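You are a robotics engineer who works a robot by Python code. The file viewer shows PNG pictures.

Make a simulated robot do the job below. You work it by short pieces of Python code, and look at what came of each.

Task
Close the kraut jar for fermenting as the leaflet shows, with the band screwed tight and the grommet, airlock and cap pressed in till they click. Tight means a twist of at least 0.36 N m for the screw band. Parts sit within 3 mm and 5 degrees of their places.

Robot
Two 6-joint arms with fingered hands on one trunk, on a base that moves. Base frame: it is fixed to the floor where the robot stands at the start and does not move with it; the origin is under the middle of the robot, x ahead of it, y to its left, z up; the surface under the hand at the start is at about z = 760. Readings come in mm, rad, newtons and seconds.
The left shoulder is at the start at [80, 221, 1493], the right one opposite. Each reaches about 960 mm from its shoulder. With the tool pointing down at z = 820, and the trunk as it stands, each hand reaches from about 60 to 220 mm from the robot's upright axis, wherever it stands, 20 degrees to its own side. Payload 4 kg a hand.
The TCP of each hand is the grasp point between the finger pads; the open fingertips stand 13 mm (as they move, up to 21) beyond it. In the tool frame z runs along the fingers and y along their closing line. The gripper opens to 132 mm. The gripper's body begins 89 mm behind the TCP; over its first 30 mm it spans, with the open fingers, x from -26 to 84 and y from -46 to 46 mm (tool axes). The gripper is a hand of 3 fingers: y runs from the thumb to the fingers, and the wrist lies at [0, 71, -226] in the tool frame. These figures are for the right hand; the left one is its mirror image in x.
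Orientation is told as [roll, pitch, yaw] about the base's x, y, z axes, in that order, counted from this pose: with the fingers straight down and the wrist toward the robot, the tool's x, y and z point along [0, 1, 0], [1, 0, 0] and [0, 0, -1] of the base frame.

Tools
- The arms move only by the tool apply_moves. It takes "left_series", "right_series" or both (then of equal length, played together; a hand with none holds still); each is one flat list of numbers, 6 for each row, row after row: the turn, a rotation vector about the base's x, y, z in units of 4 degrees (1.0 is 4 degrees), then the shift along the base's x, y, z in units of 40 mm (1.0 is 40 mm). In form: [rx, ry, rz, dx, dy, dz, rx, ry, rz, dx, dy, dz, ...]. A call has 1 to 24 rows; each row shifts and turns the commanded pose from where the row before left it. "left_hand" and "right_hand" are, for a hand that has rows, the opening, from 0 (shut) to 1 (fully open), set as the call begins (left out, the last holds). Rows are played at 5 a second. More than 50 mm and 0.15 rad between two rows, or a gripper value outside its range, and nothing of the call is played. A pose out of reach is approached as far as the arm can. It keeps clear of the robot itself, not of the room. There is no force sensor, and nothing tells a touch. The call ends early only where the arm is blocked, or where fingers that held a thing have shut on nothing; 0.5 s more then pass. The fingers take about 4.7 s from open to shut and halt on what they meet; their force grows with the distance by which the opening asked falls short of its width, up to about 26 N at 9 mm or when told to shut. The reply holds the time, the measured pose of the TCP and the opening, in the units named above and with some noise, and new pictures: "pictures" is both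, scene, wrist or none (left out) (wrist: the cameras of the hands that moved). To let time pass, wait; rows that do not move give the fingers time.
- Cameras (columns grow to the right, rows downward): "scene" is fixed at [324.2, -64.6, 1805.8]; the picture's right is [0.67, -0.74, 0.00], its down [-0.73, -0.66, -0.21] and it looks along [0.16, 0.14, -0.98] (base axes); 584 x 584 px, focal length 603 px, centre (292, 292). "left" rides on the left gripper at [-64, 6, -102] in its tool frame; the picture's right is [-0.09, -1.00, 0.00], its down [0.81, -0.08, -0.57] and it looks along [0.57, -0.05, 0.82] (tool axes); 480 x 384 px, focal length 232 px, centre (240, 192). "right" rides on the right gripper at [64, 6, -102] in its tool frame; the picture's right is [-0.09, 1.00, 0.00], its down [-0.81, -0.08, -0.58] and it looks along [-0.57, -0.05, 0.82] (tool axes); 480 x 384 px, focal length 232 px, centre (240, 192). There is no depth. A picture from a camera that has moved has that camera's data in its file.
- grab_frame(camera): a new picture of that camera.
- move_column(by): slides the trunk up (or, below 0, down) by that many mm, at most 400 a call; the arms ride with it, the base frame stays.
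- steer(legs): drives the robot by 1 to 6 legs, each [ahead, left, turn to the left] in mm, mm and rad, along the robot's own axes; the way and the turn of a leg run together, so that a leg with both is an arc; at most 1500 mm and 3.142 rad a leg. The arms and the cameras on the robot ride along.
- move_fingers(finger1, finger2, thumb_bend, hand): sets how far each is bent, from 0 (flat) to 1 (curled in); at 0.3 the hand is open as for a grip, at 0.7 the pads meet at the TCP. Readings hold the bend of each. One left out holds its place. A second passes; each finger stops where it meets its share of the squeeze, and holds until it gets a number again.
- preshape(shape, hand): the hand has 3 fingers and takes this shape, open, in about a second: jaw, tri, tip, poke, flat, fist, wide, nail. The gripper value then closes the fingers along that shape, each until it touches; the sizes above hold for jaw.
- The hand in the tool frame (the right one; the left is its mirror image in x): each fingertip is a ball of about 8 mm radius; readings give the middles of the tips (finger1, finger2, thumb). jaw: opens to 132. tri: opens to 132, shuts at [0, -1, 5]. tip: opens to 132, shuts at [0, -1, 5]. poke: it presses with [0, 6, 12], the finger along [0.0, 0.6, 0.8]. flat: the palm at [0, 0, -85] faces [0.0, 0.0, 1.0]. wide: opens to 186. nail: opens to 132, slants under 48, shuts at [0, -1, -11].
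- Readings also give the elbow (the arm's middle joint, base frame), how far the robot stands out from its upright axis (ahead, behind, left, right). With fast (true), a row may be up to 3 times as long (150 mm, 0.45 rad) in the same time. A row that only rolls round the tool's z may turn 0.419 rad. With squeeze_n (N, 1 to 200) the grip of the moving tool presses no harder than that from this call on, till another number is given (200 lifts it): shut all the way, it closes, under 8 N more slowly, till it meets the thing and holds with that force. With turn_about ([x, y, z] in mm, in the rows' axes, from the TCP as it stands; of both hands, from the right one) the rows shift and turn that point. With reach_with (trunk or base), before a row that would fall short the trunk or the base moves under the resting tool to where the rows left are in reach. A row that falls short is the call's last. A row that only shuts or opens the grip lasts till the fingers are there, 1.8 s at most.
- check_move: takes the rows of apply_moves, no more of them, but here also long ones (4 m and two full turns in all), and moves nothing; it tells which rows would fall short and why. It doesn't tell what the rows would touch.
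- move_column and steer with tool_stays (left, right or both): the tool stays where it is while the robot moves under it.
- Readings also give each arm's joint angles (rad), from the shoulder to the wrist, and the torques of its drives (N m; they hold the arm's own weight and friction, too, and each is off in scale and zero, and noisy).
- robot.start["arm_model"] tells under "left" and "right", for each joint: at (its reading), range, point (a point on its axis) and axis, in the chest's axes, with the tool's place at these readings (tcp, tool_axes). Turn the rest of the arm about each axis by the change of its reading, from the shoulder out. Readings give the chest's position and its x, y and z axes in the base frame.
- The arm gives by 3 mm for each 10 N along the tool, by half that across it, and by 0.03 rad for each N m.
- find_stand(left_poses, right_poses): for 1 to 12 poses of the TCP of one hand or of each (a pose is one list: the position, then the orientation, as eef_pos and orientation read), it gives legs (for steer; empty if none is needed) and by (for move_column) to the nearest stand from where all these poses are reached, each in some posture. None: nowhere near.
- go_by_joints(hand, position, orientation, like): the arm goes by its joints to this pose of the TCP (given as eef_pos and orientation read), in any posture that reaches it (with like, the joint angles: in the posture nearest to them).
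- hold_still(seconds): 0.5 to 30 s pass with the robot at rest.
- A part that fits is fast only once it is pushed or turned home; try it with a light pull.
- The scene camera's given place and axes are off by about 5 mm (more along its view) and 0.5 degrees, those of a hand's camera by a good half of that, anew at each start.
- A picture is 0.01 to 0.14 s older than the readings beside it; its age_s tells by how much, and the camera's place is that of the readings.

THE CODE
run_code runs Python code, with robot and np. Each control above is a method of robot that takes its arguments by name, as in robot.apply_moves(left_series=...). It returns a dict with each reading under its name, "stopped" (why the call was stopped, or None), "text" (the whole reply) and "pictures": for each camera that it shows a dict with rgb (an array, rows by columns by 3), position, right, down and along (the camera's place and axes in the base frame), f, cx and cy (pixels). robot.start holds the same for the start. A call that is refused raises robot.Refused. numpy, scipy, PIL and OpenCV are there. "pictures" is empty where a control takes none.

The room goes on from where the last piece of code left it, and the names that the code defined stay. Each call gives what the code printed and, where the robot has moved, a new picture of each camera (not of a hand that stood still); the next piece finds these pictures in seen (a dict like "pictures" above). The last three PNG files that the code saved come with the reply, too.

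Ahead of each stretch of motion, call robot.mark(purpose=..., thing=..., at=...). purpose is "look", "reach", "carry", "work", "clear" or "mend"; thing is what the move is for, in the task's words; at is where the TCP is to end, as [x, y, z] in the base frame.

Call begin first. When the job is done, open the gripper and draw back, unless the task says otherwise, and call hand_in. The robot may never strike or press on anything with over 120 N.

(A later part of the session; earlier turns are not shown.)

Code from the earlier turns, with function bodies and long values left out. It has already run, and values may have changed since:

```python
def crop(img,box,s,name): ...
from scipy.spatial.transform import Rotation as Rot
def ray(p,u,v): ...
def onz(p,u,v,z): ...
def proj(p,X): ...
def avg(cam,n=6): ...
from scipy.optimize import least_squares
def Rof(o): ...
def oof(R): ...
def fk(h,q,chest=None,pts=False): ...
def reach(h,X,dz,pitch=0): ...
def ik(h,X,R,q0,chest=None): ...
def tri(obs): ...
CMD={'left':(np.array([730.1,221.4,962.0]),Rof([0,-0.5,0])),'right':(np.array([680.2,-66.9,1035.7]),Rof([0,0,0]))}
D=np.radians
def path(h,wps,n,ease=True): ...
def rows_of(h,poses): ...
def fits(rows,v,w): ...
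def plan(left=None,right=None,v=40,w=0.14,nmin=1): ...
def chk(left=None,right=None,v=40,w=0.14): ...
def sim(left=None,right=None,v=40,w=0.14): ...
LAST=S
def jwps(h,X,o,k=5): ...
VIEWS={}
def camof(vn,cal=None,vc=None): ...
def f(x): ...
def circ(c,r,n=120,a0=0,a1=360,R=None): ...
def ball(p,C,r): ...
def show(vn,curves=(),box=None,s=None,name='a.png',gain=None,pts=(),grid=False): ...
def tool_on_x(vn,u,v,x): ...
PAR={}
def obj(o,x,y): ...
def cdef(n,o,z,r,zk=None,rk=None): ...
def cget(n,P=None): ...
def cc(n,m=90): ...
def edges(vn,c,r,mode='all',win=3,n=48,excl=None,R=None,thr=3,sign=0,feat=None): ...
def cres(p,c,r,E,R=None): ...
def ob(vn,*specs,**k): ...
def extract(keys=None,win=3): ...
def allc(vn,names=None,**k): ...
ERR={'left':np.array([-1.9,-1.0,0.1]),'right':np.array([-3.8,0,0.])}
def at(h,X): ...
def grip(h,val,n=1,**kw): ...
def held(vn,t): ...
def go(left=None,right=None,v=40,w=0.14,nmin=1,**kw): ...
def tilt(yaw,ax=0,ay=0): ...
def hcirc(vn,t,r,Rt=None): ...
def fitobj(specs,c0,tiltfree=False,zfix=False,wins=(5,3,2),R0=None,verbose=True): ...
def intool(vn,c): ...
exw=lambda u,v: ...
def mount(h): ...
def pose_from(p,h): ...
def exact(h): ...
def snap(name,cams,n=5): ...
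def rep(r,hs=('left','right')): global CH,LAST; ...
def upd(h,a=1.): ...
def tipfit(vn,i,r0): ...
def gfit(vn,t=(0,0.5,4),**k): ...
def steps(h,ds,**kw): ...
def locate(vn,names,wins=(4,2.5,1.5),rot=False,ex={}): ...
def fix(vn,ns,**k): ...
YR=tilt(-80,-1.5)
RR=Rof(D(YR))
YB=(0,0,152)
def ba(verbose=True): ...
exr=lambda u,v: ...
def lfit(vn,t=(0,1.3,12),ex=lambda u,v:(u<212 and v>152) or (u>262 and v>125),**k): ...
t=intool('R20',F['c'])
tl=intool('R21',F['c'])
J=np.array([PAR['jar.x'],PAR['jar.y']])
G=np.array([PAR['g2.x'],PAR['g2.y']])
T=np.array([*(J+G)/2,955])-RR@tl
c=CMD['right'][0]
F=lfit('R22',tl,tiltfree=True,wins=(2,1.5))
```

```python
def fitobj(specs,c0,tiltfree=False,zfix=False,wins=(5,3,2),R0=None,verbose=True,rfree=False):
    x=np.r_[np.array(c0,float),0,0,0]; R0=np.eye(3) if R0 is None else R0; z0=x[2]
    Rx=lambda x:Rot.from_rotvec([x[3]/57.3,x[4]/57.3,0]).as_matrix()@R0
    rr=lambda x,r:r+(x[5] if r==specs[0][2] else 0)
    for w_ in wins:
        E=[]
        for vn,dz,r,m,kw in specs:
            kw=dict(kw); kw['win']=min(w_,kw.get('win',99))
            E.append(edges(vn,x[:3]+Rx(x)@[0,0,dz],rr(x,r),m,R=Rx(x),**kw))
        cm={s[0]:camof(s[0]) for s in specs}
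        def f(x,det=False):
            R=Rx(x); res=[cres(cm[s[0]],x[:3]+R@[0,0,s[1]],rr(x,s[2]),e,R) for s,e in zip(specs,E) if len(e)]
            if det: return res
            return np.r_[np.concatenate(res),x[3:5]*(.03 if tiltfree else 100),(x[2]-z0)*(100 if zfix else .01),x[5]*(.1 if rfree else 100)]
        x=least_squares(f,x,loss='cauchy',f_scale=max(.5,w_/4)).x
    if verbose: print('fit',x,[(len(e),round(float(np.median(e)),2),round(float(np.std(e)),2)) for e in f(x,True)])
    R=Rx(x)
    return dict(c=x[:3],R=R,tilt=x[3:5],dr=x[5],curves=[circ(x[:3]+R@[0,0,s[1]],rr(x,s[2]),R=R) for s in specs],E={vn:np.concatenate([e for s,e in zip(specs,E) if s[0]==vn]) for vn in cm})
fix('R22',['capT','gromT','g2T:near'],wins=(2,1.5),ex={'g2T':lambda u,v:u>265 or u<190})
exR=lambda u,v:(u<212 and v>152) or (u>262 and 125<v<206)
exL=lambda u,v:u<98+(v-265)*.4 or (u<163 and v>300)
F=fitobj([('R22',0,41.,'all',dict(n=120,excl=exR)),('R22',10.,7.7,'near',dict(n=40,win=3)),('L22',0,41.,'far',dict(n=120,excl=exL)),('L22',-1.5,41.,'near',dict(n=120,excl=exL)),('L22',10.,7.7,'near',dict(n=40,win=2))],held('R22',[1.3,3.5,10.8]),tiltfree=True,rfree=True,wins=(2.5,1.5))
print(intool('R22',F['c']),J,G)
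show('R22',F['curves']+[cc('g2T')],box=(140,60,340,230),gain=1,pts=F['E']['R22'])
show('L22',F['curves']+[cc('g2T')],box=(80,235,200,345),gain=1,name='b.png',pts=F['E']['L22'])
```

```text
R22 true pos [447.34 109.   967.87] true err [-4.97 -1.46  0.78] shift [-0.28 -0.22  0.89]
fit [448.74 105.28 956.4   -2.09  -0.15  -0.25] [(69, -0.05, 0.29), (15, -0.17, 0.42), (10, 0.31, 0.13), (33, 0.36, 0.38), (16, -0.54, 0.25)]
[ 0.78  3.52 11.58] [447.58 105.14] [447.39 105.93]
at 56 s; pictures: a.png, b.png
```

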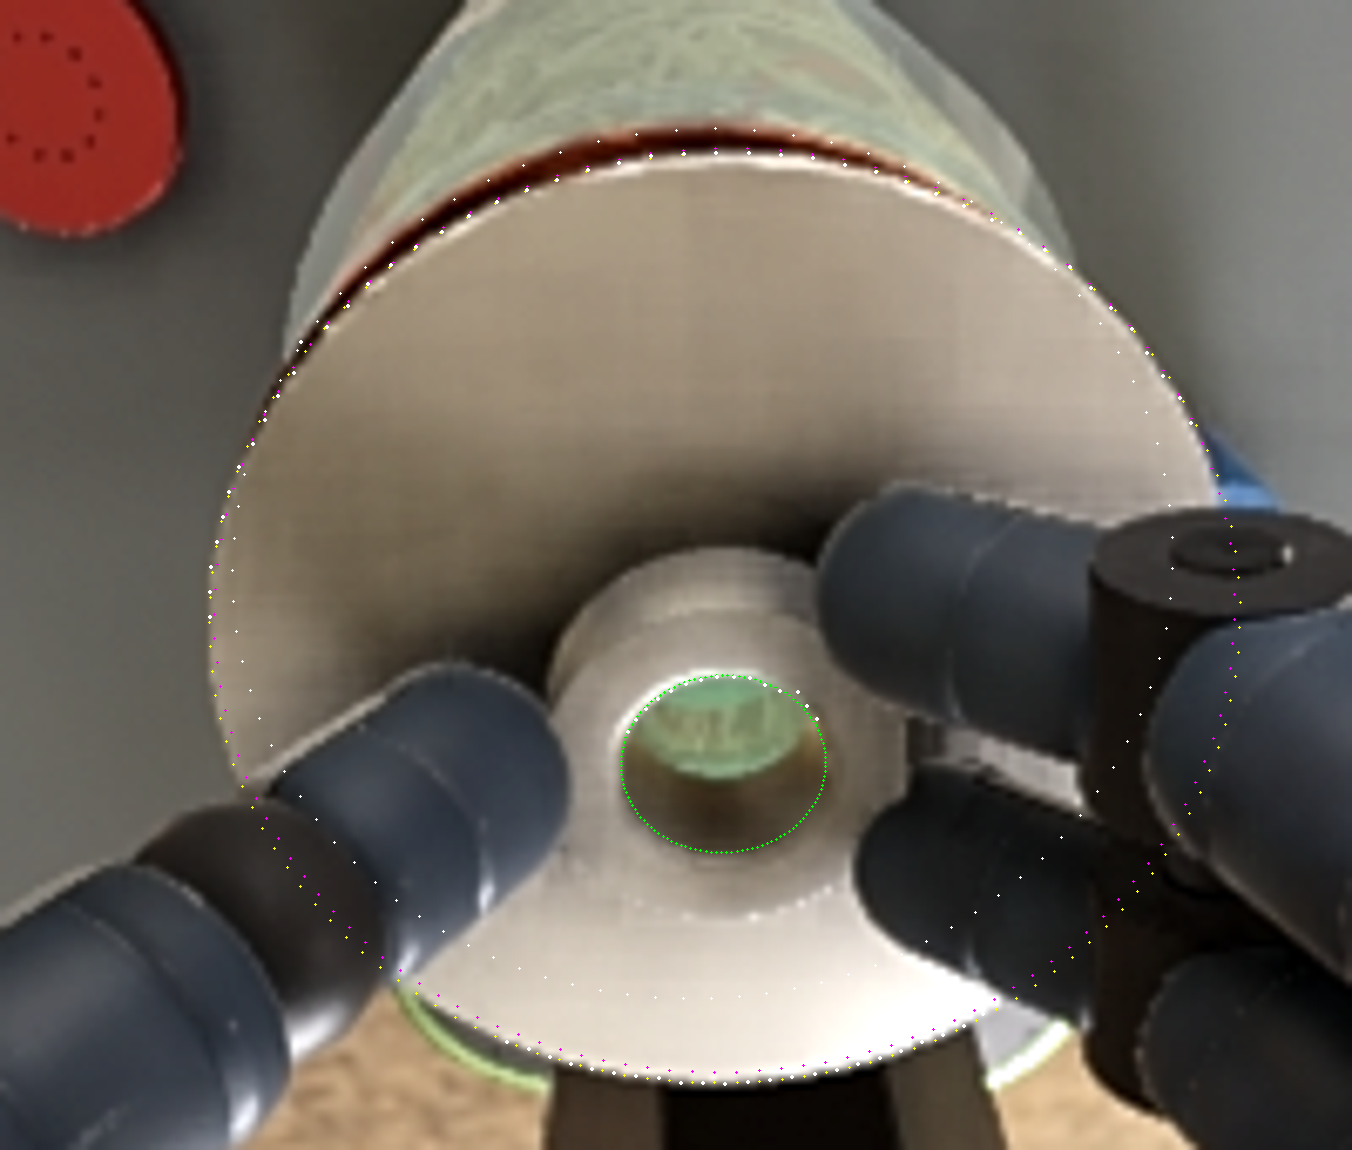

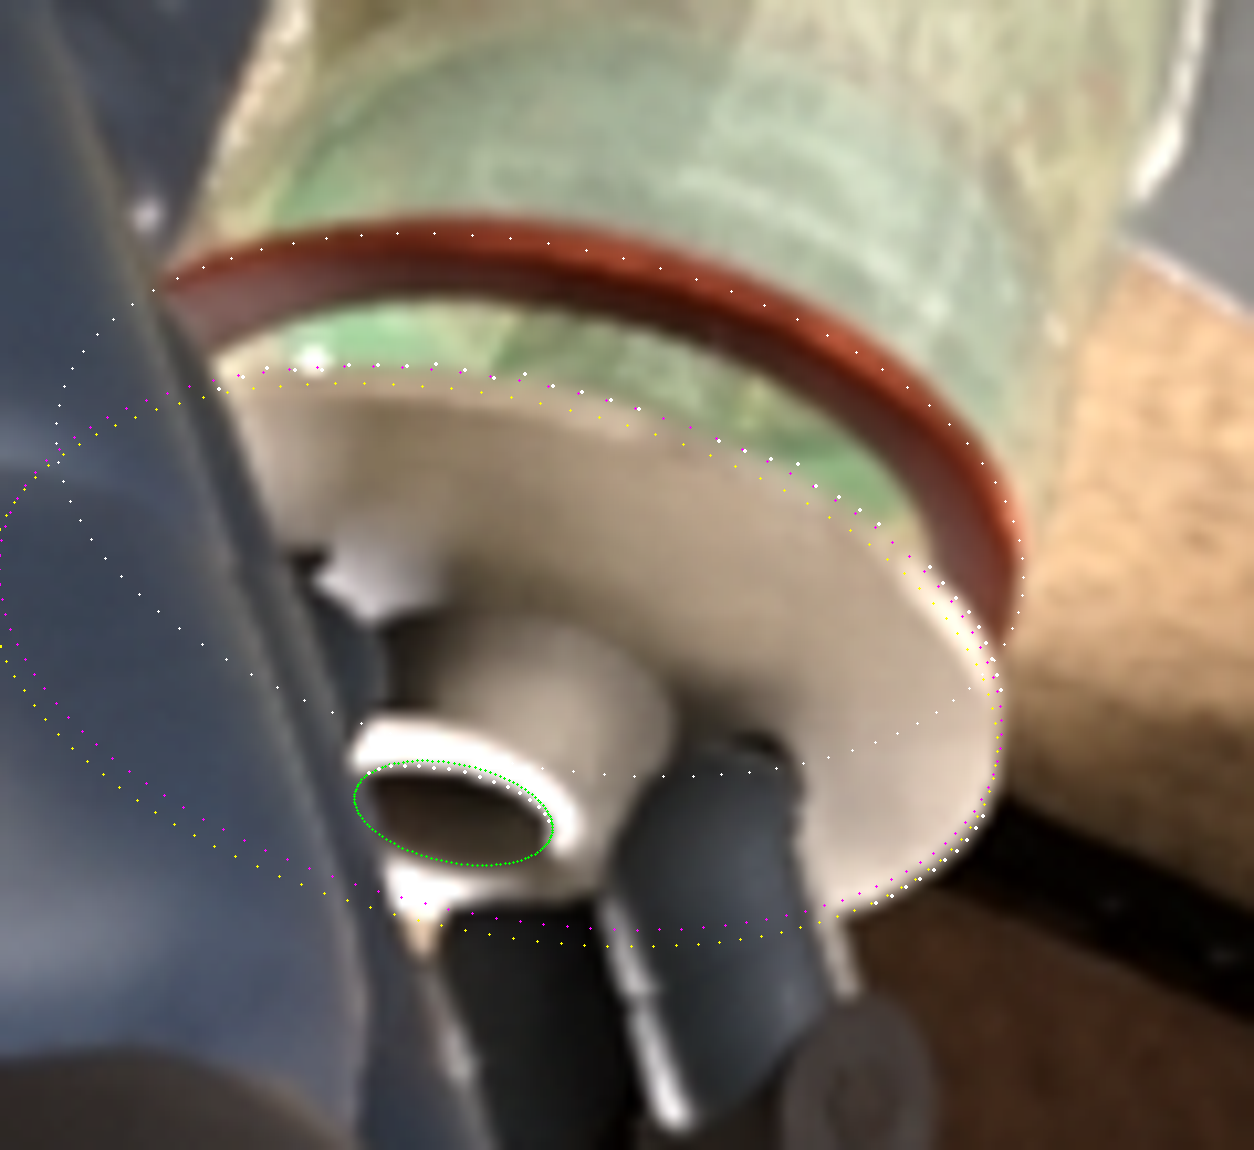

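```python
tl=intool('R22',F['c']); ERR['right']=VIEWS['R22']['X']-CMD['right'][0]
YR0=tilt(-80,0.3); RR0=Rof(D(YR0)); Rtrue=VIEWS['R22']['R']@RR.T@RR0
T=np.array([447.5,105.5,943.8])-Rtrue@tl
r=go(right=[(at('right',T+[0,0,8]),YR0),(at('right',T),YR0)],v=3.2)
L23,R23=snap('23',['left','right'])
fix('L23',['bandT','bandI','gromT:far']);fix('R23',['capT'])
exL=lambda u,v:u<98+(v-265)*.4 or (u<163 and v>290)
F=fitobj([('R23',0,40.75,'all',dict(n=120,excl=exR)),('R23',10.,7.7,'near',dict(n=40,win=3)),('L23',0,40.75,'far',dict(n=120,excl=exL)),('L23',10.3,7.7,'near',dict(n=40,win=2))],held('R23',tl),tiltfree=True,wins=(2.5,1.5))
show('R23',F['curves']+[cc('g2T')],box=(140,60,340,230),gain=1,pts=F['E']['R23'])
show('L23',F['curves']+[cc('g2T')],box=(80,235,200,345),gain=1,name='b.png',pts=F['E']['L23'])
```

```text
t 58.0 stopped None chest [3.6, 1.7, 1491.7]
right pos [446.14 108.7  956.16] err [-5.   -1.62  1.56] ori [ -0.05   0.08 -79.97] w 21.7 
   tips [[11.9, 17.5, 5.0], [-12.0, 20.4, 3.9], [-0.1, -17.6, 3.9]] 
   q [-0.602, 0.213, 0.0, 1.613, 0.627, -1.504, 2.059] tau [3.44, 11.09, -0.14, 5.31, 0.32, 0.29, -0.16]
L23 true pos [592.37 190.   965.37] true err [1.17 0.6  0.37] shift [ 0.52 -1.5  -0.3 ]
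R23 true pos [446.54 109.21 956.71] true err [-4.61 -1.1   2.11] shift [0.4  0.51 0.55]
fit [447.62 105.91 945.66  -0.92   0.68  -0.  ] [(71, -0.04, 0.48), (15, 0.31, 0.49), (11, 0.01, 0.1), (16, -0.07, 0.15)]
at 58 s; pictures: scene, right, a.png, b.png
```

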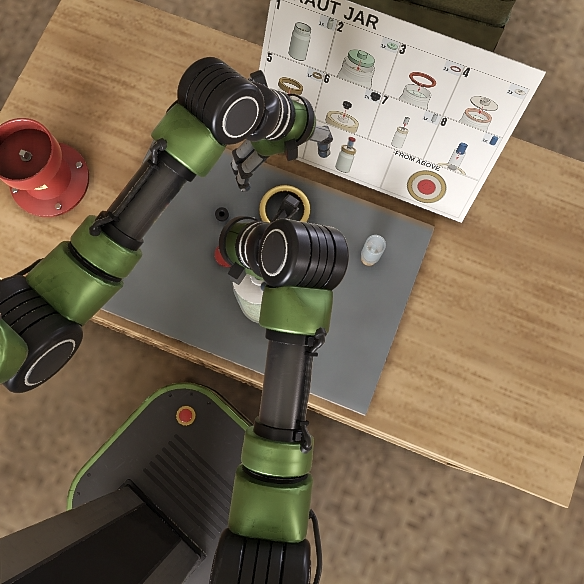

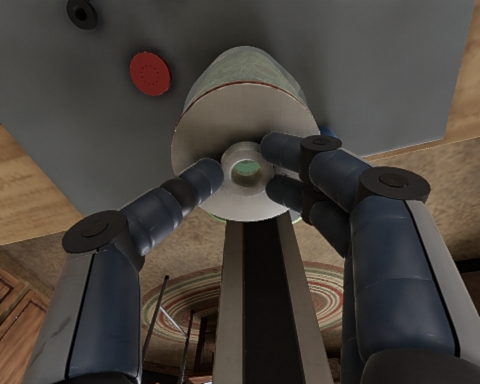

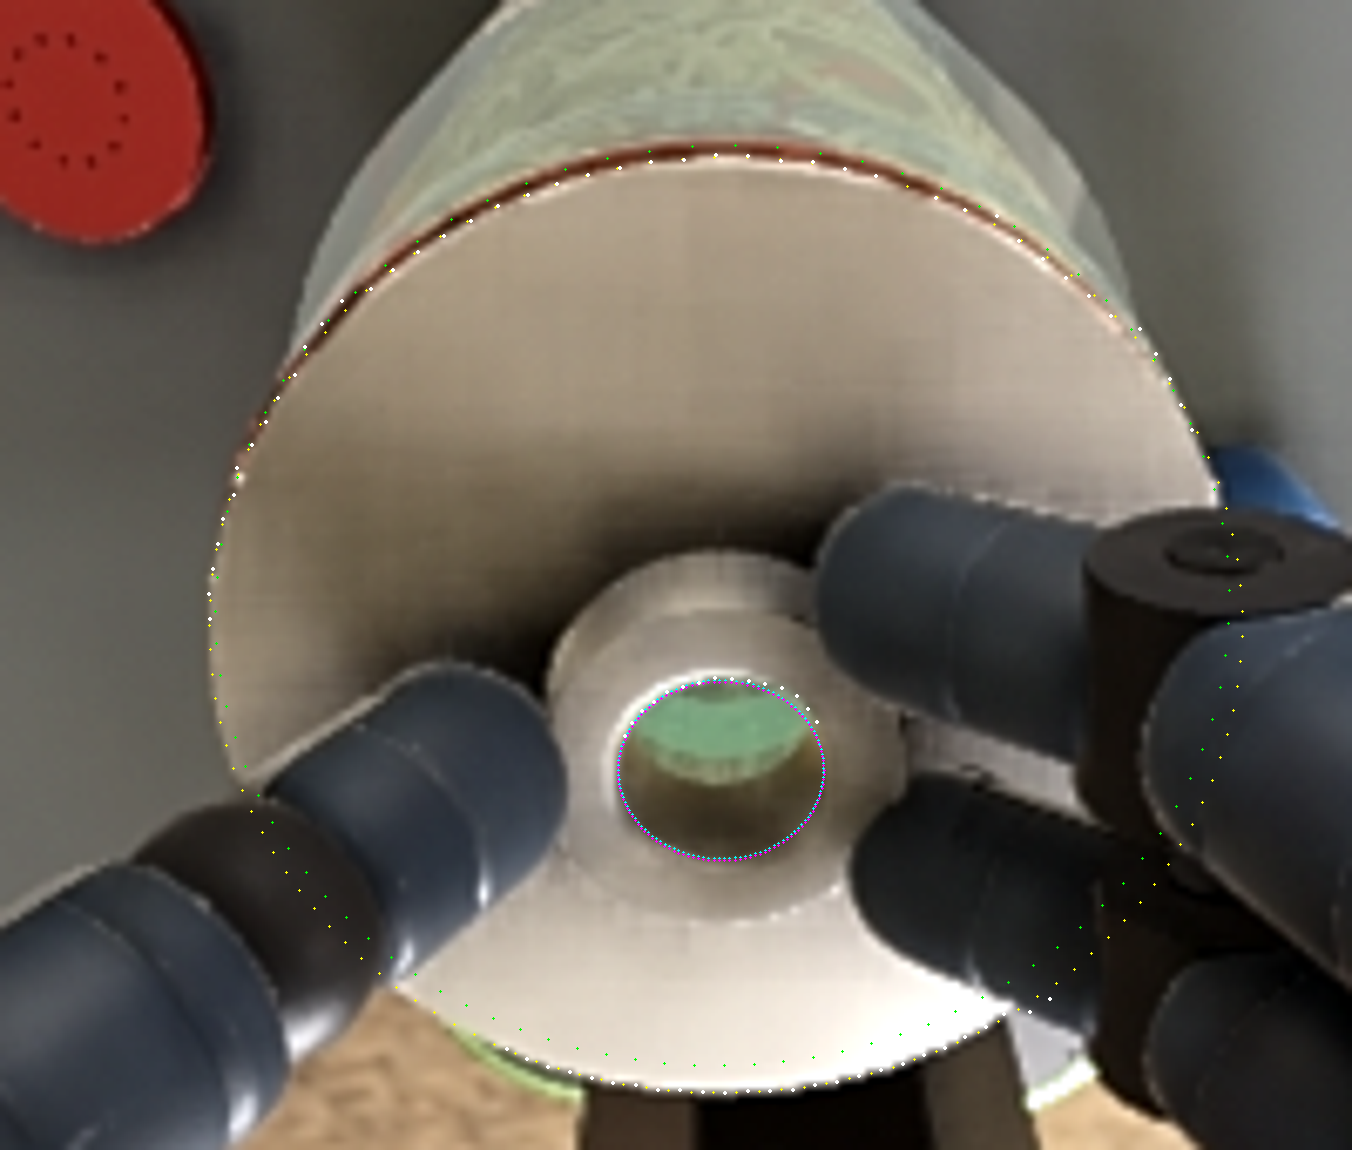

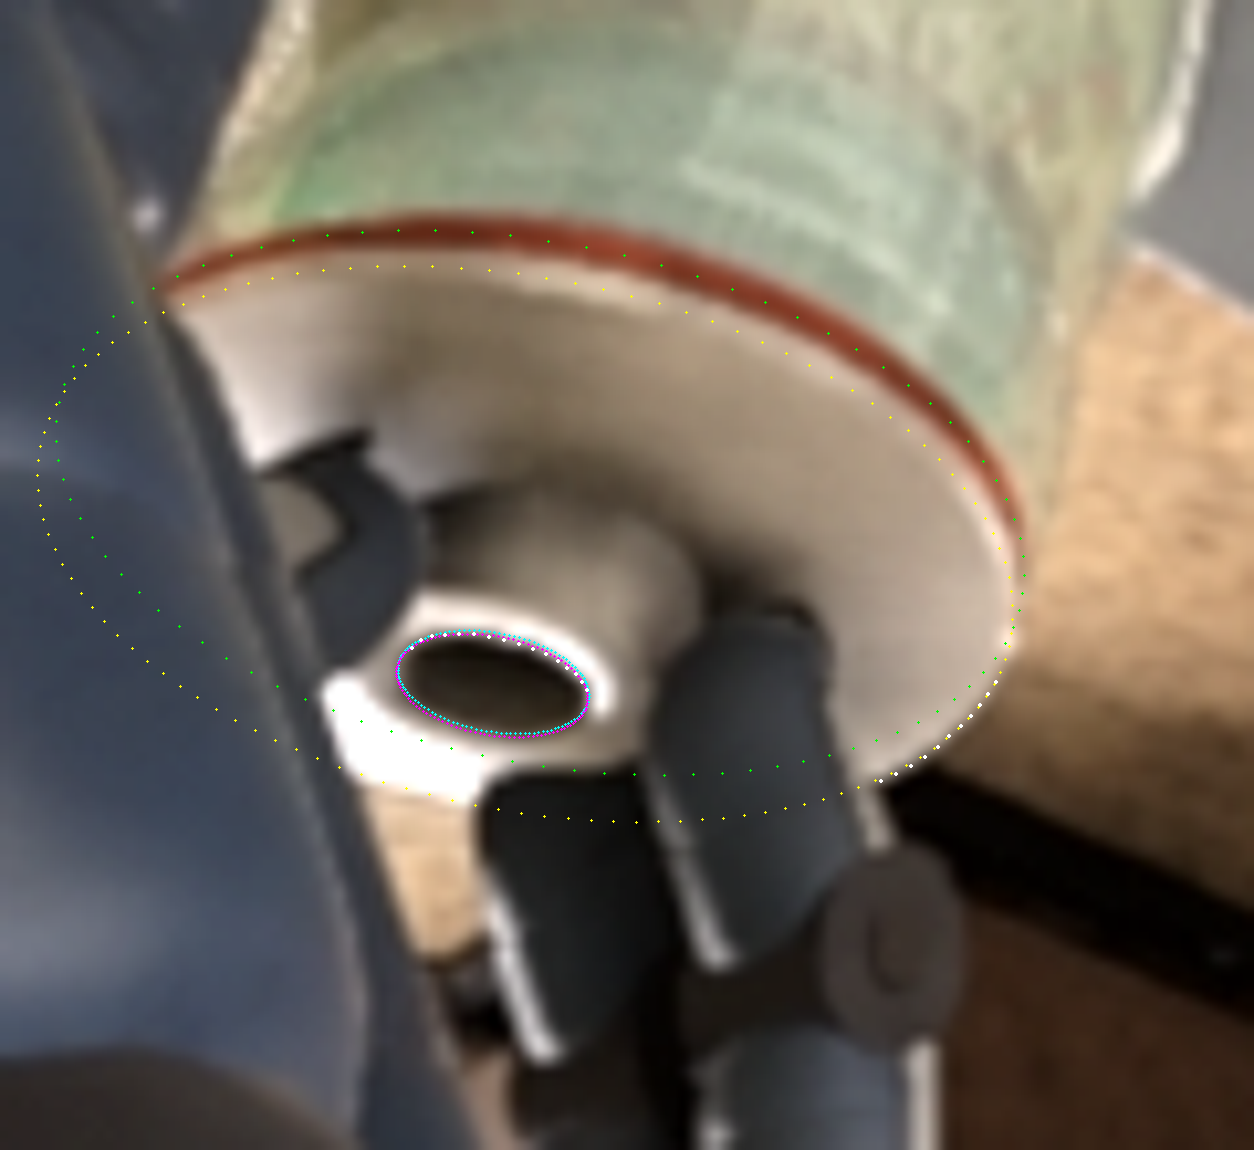

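```python
def holdpose(phi,th,s,z): return (np.array([J[0]+s*np.cos(D(phi)),J[1]+s*np.sin(D(phi)),z]),(90-th,0,phi-90))
for phi in (10,20,30,40):
  for th in (8,16):
    q=np.array(LAST['right_joint angles']); out=[]
    for t_,s_,z_ in ((60,-40,975),(35,-70,920),(th,-75,860),(th,-5,848)):
        X,o=holdpose(phi,t_,s_,z_); q,e=ik('right',X,Rof(D(o)),q)
        if t_==th: P=fk('right',q,pts=True)[2]; print(phi,th,s_,q,round(e,1),'elbow',P[3].round(),'wrist',P[5].round())
q=np.array(LAST['left_joint angles'])
for yaw in (158,155,150,100,70,65,60,55,50):
    q,e=ik('left',np.array([*J,943]),Rof([0,0,D(yaw)]),q); print(yaw,q,round(e,1))
```

```text
10 8 -75 [-1.17 -0.2   0.    1.17  0.56  0.56  1.21] 0.0 elbow [  63. -255. 1117.] wrist [166. -16. 891.]
10 8 -5 [-0.94 -0.06  0.    0.98  0.13  0.54  1.56] 0.0 elbow [  88. -207. 1115.] wrist [235.  -4. 879.]
10 16 -75 [-1.14 -0.25  0.    1.32  0.73  0.37  1.11] 0.0 elbow [  55. -271. 1119.] wrist [172. -15. 922.]
10 16 -5 [-0.93 -0.11  0.    1.16  0.11  0.32  1.66] 0.0 elbow [  75. -224. 1115.] wrist [241.  -3. 910.]
20 8 -75 [-0.95 -0.27  0.    1.22 -0.21  0.52  1.83] 0.0 elbow [  41. -272. 1120.] wrist [191. -63. 891.]
20 8 -5 [-0.79 -0.09  0.    1.02 -0.48  0.59  2.04] 0.0 elbow [  81. -217. 1115.] wrist [257. -40. 879.]
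20 16 -75 [-0.93 -0.32  0.    1.37 -0.43  0.33  2.14] 0.0 elbow [  30. -284. 1124.] wrist [198. -61. 922.]
20 16 -5 [-0.78 -0.14  0.    1.19 -0.76  0.41  2.41] 0.0 elbow [  67. -231. 1115.] wrist [263. -37. 910.]
30 8 -75 [-0.67 -0.29  0.    1.24  2.22 -0.73 -0.77] 0.0 elbow [  23. -263. 1122.] wrist [ 224. -105.  891.]
30 8 -5 [-0.63 -0.09  0.    1.01  2.2  -0.77 -0.77] 0.0 elbow [  82. -217. 1115.] wrist [285. -70. 879.]
30 16 -75 [-0.66 -0.33  0.    1.38  1.96 -0.62 -0.43] 0.0 elbow [  11. -273. 1125.] wrist [ 230. -102.  922.]
30 16 -5 [-0.62 -0.14  0.    1.18  1.94 -0.65 -0.42] 0.0 elbow [  67. -228. 1115.] wrist [291. -67. 910.]
40 8 -75 [-0.4  -0.25  0.    1.21  1.83 -1.05 -0.56] 0.0 elbow [  27. -242. 1119.] wrist [ 264. -141.  891.]
40 8 -5 [-0.48 -0.05  0.    0.97  1.91 -1.   -0.62] 0.0 elbow [  96. -211. 1116.] wrist [318. -96. 879.]
40 16 -75 [-0.41 -0.29  0.    1.35  1.66 -0.98 -0.29] 0.0 elbow [  13. -249. 1122.] wrist [ 269. -137.  922.]
40 16 -5 [-0.48 -0.1   0.    1.14  1.71 -0.92 -0.32] 0.0 elbow [  78. -220. 1115.] wrist [323. -92. 910.]
158 [-0.27 -0.16  0.    2.    0.1  -1.14  3.  ] 5.0
155 [-0.28 -0.16  0.    2.    0.11 -1.15  2.97] 0.0
150 [-0.26 -0.16  0.    1.99  0.19 -1.16  2.86] 0.0
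100 [-0.13 -0.05  0.    1.88  0.66 -1.58  1.97] 0.0
70 [-0.13  0.05  0.    1.77  0.73 -1.91  1.57] 0.0
65 [-0.13  0.06  0.    1.76  0.72 -1.96  1.5 ] 0.0
60 [-0.14  0.08  0.    1.74  0.72 -2.01  1.44] 0.2
55 [-0.15  0.07  0.    1.74  0.7  -2.01  1.37] 10.1
50 [-0.16  0.06  0.    1.74  0.67 -2.01  1.3 ] 19.7
at 58 s; pictures: none, as the robot has not moved
```

```python
c=CMD['right'][0]
rw=[(c+[-4,-2,25],(8,0,-76)),holdpose(28,55,-40,980),holdpose(38,30,-75,920),holdpose(34,12,-75,850)]
lw=[(at('left',(PAR['band.x'],PAR['band.y'],835)),YB)]
sim(right=rw)
chk(left=lw,right=rw)
```

```text
right [450.   109.8  966.72] [  2.94   0.15 -78.54] [-0.61  0.2   0.    1.65  0.62 -1.51  2.03] 0.0
right [446.81 108.14 979.62] [  8.49   0.   -75.75] [-0.62  0.16  0.    1.75  0.59 -1.5   1.98] 0.0
right [440.3  104.61 979.8 ] [ 14.95   0.   -72.35] [-0.64  0.08  0.    1.83  0.58 -1.45  1.87] 0.0
right [431.29  99.42 979.92] [ 21.39   0.   -68.86] [-0.65 -0.    0.    1.9   0.59 -1.38  1.75] 0.0
right [421.58  93.28 979.98] [ 27.86   0.   -65.46] [-0.65 -0.09  0.    1.96  0.61 -1.31  1.62] 0.0
right [412.93  86.92 980.  ] [ 34.41   0.   -62.27] [-0.64 -0.17  0.    2.01  0.65 -1.22  1.47] 0.0
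right [405.21  78.98 974.35] [ 41.07   0.   -58.92] [-0.61 -0.26  0.    2.02  0.74 -1.13  1.27] 0.0
right [397.44  69.17 958.3 ] [ 47.81   0.   -55.4 ] [-0.56 -0.33  0.    1.97  0.88 -1.05  0.99] 0.0
right [391.21  61.3  936.93] [ 54.63  -0.   -52.76] [-0.51 -0.38  0.    1.89  1.06 -0.98  0.68] 0.0
right [388.05  58.97 915.14] [ 61.57   0.   -52.03] [-0.49 -0.39  0.    1.76  1.25 -0.91  0.36] 0.0
right [386.38  59.45 889.7 ] [ 68.63   0.   -52.89] [-0.5  -0.38  0.    1.59  1.51 -0.84  0.02] 0.0
right [385.54  61.32 864.35] [ 74.74   0.   -54.65] [-0.53 -0.33  0.    1.4   1.79 -0.8  -0.34] 0.0
right [385.41  63.2  850.  ] [ 78.   0. -56.] [-0.57 -0.29  0.    1.27  1.97 -0.8  -0.55] 0.0
13 every row is in reach
left fingertips at the last pose, as now bent (base frame): [[536.0, 227.0, 830.0], [525.0, 206.0, 830.0], [643.0, 156.0, 831.0]]
right fingertips at the last pose, as now bent (base frame): [[397.0, 51.0, 862.0], [393.0, 46.0, 839.0], [374.0, 78.0, 850.0]]
at 58 s; pictures: scene
```

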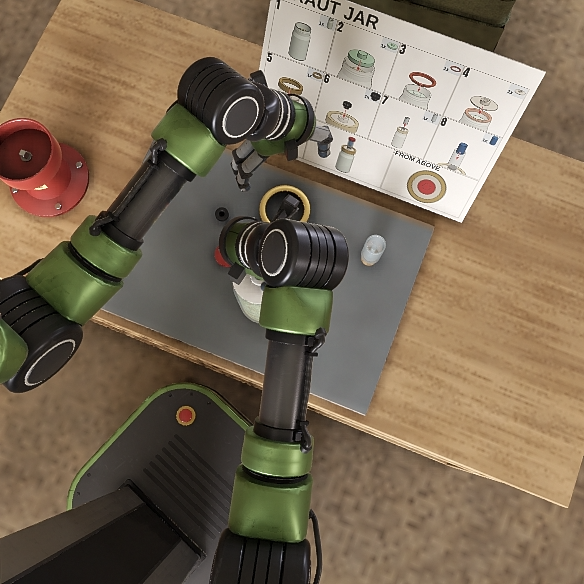

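```python
robot.mark(purpose='clear',thing='lid',at=[443,107,980])
r=grip('right',0.28)
def hp(*a): X,o=holdpose(*a); return (at('right',X),o)
c=CMD['right'][0]
rw=[(c+[-2,-1,25],(5,0,-77)),hp(28,55,-42,982),hp(38,30,-77,920),hp(34,12,-77,850)]
robot.mark(purpose='reach',thing='jar (right hand), screw band (left hand)',at=[443,102,836])
r=go(left=lw,right=rw,w=.115,right_hand=1.0,left_hand=0.8)
S24,L24,R24=snap('24',['scene','left','right'])
fix('L24',['bandT','bandI'])
PAR['jarB.r']=45.5;PAR['jarB.z']=776
show('L24',[cc('bandT'),cc('bandI')],gain=.8)
show('R24',[cc('jarB'),circ([*J,835],45.5),cc('floT')],gain=.8,name='b.png')
F=fitobj([('S24',0,41.,'far',dict(n=60)),('S24',10.3,7.7,'all',dict(n=30,win=1.5))],[*G,945.3],zfix=True,wins=(2,1.5))
show('S24',F['curves'],box=(180,220,360,420),name='c.png')
```

```text
t 59.6 stopped None chest [2.5, -0.0, 1492.3]
right pos [446.93 108.57 957.36] err [-4.22 -1.74  2.76] ori [  0.03  -0.1  -80.03] w 36.3 
   tips [[13.0, 22.4, 4.0], [-12.1, 25.5, 3.8], [0.3, -23.0, 2.8]] 
   q [-0.602, 0.215, 0.0, 1.609, 0.627, -1.504, 2.059] tau [2.25, 10.98, -0.19, 5.98, 0.66, 0.17, 0.09]
t 63.2 stopped None chest [2.2, -0.1, 1493.5]
left pos [588.13 186.95 834.  ] err [ 1.4  1.4 -1. ] ori [ -0.01   0.07 151.81] w 106.3 
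   tips [[-11.9, 61.7, 5.6], [12.0, 61.6, 4.7], [-0.1, -61.7, 3.6]] 
   q [-0.003, 0.188, 0.0, 1.288, 0.405, -0.878, 2.489] tau [1.04, 6.66, -0.66, 5.47, 0.29, -0.09, 0.12]
right pos [384.92  63.03 850.84] err [-3.81 -0.51  1.62] ori [ 77.83  -0.05 -56.19] w 131.4 
   tips [[12.3, 74.5, 5.6], [-12.4, 73.8, 4.7], [-0.5, -74.9, 4.4]] 
   q [-0.565, -0.297, 0.0, 1.267, 1.97, -0.799, -0.555] tau [3.14, 0.91, 0.39, 6.06, 0.55, -0.64, -0.11]
L24 true pos [589.2  185.67 835.21] true err [2.47 0.12 0.21] shift [ 1.07 -1.28  1.21]
fit [446.06 105.36 945.3    0.    -0.     0.  ] [(31, 0.15, 0.2), (30, 0.11, 0.3)]
at 63 s; pictures: scene, right, left, a.png, b.png, c.png
```

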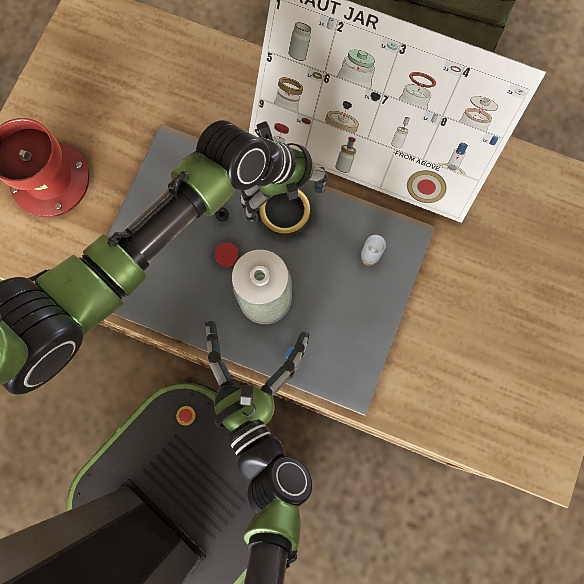

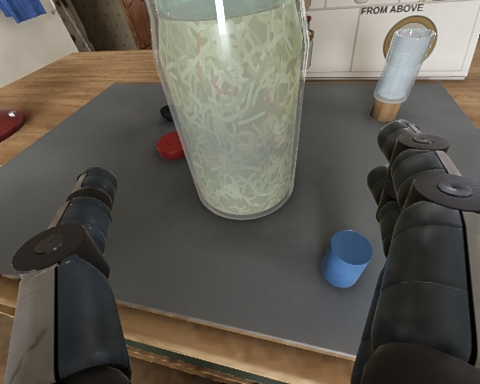

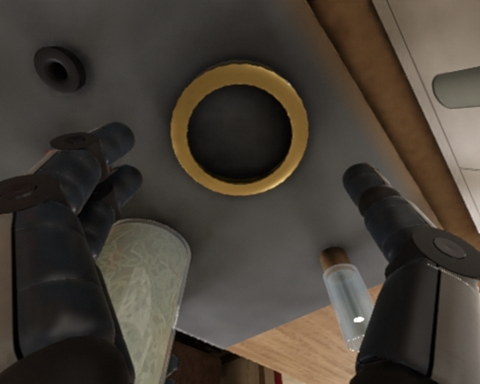

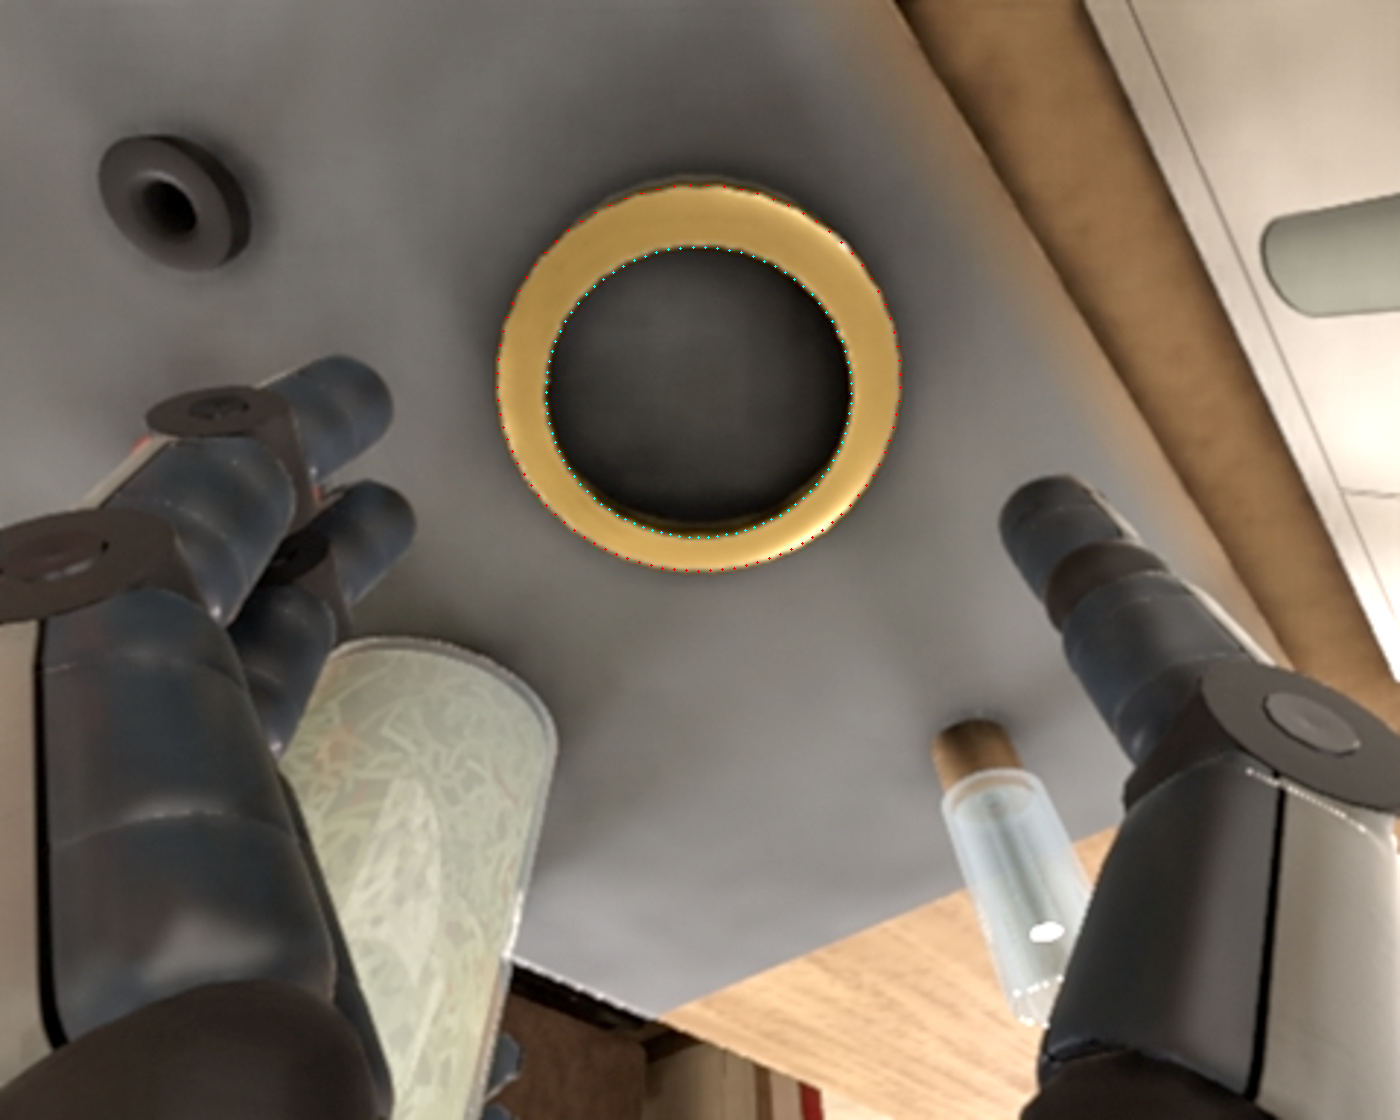

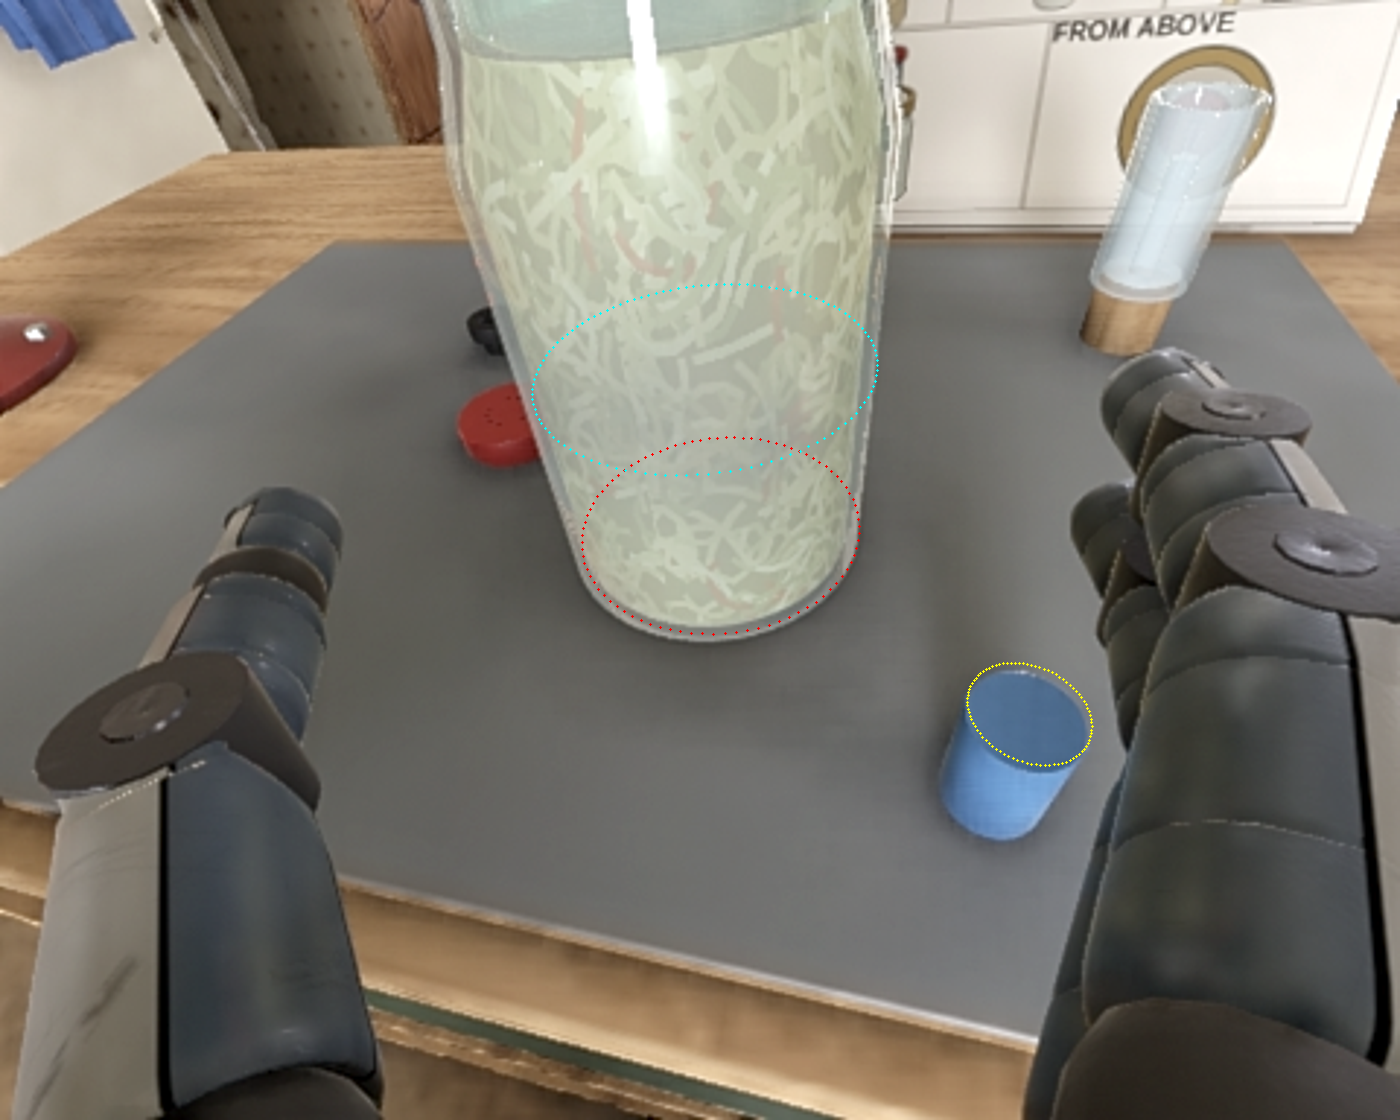

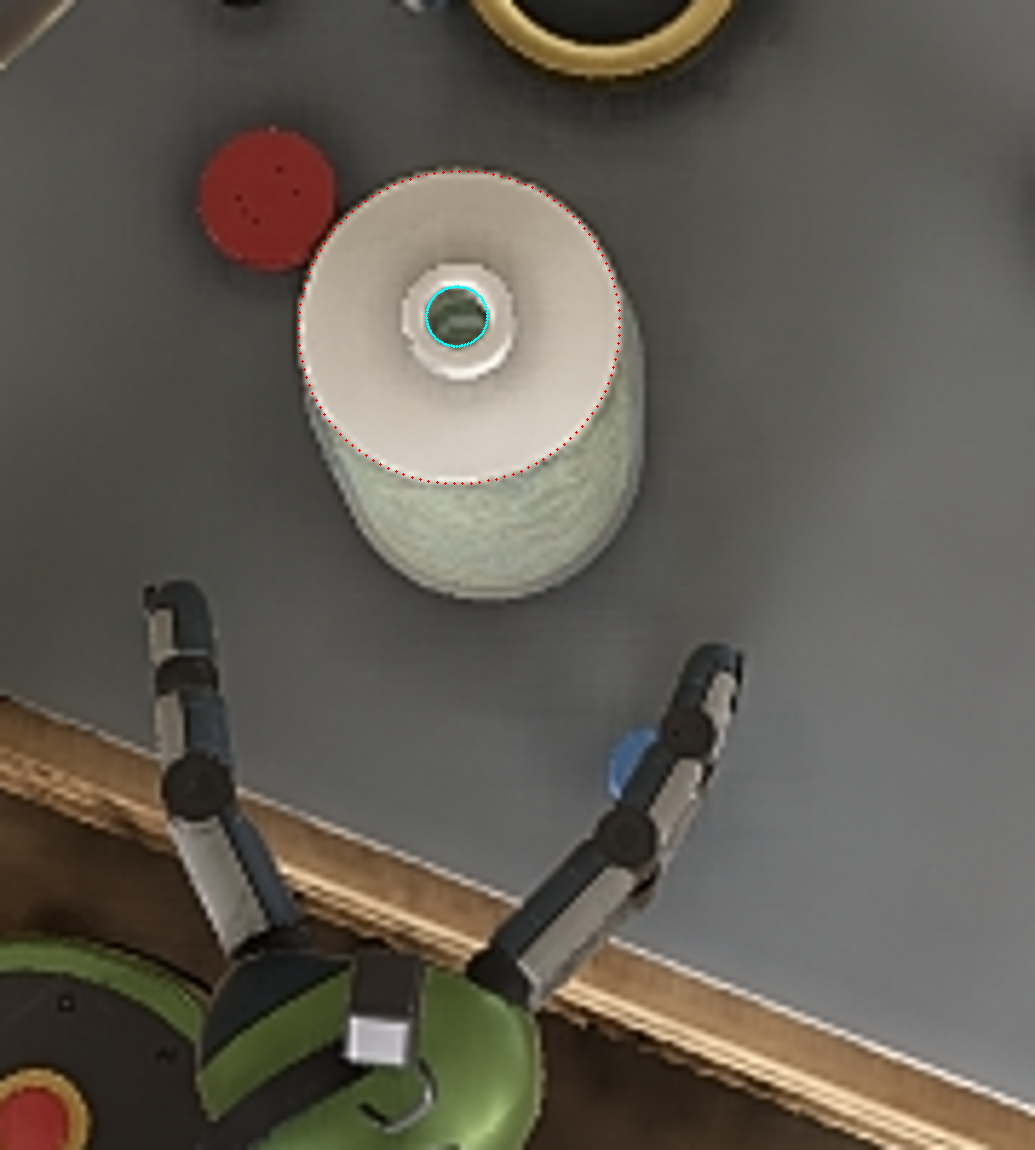

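```python
ERR['left']=np.array([1.6,.6,-.1]); ERR['right']=np.array([-4.0,-1.0,1.4])
YB=tilt(152,-0.7); RB=Rof(D(YB))
T=np.array([PAR['band.x'],PAR['band.y'],782.5])-RB@[0,.4,4.7]
r=go(left=[(at('left',T+[0,0,15]),YB),(at('left',T),YB)],right=[hp(33,10,-3,836)],v=14,left_hand=0.75,right_hand=0.8)
S25,L25,R25=snap('25',['scene','left','right'])
def bfit(vn,t=(0,0.5,-4),**k):
    ex=lambda u,v:(u<165 and v>118) or (u>310 and v>155)
    F=fitobj([(vn,-.5,45.,'all',dict(n=90,excl=ex)),(vn,0,34.4,'all',dict(n=90))],held(vn,t),**k); print(vn,'in tool',intool(vn,F['c'])); return F
F=bfit('L25',tiltfree=True)
show('L25',F['curves'],box=(110,70,380,270),gain=.8)
show('R25',[circ([*J,z],46.7) for z in (778,835,880)],gain=.8,name='b.png')
print(intool('R25',np.array([*J,836])))
show('S25',box=(180,220,360,420),name='c.png')
```

```text
t 64.9 stopped None chest [2.6, 1.7, 1493.0]
left pos [587.04 185.85 786.05] err [ 0.71  0.52 -1.24] ori [ -0.1   -0.41 151.89] w 100.1 
   tips [[-11.9, 57.1, 6.0], [13.1, 57.1, 5.1], [-0.8, -58.7, 3.9]] 
   q [-0.005, 0.229, 0.0, 1.089, 0.456, -0.738, 2.407] tau [1.34, 7.06, -0.5, 5.18, 0.19, -0.1, 0.0]
right pos [446.38 102.75 836.43] err [-2.69 -1.76  1.83] ori [ 79.68  -0.21 -56.98] w 106.9 
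   tips [[12.3, 60.7, 4.4], [-11.6, 61.1, 5.4], [-0.4, -62.4, 5.3]] 
   q [-0.581, -0.073, 0.0, 0.988, 2.073, -0.817, -0.682] tau [2.4, 5.79, -0.2, 5.89, 0.44, -0.65, -0.22]
fit [587.13 186.13 790.97  -0.36   0.02  -0.  ] [(61, -0.13, 0.57), (90, 0.13, 0.25)]
L25 in tool [-0.29  0.09 -4.92]
[-0.01 -1.35  2.35]
at 65 s; pictures: scene, right, left, a.png, b.png, c.png
```

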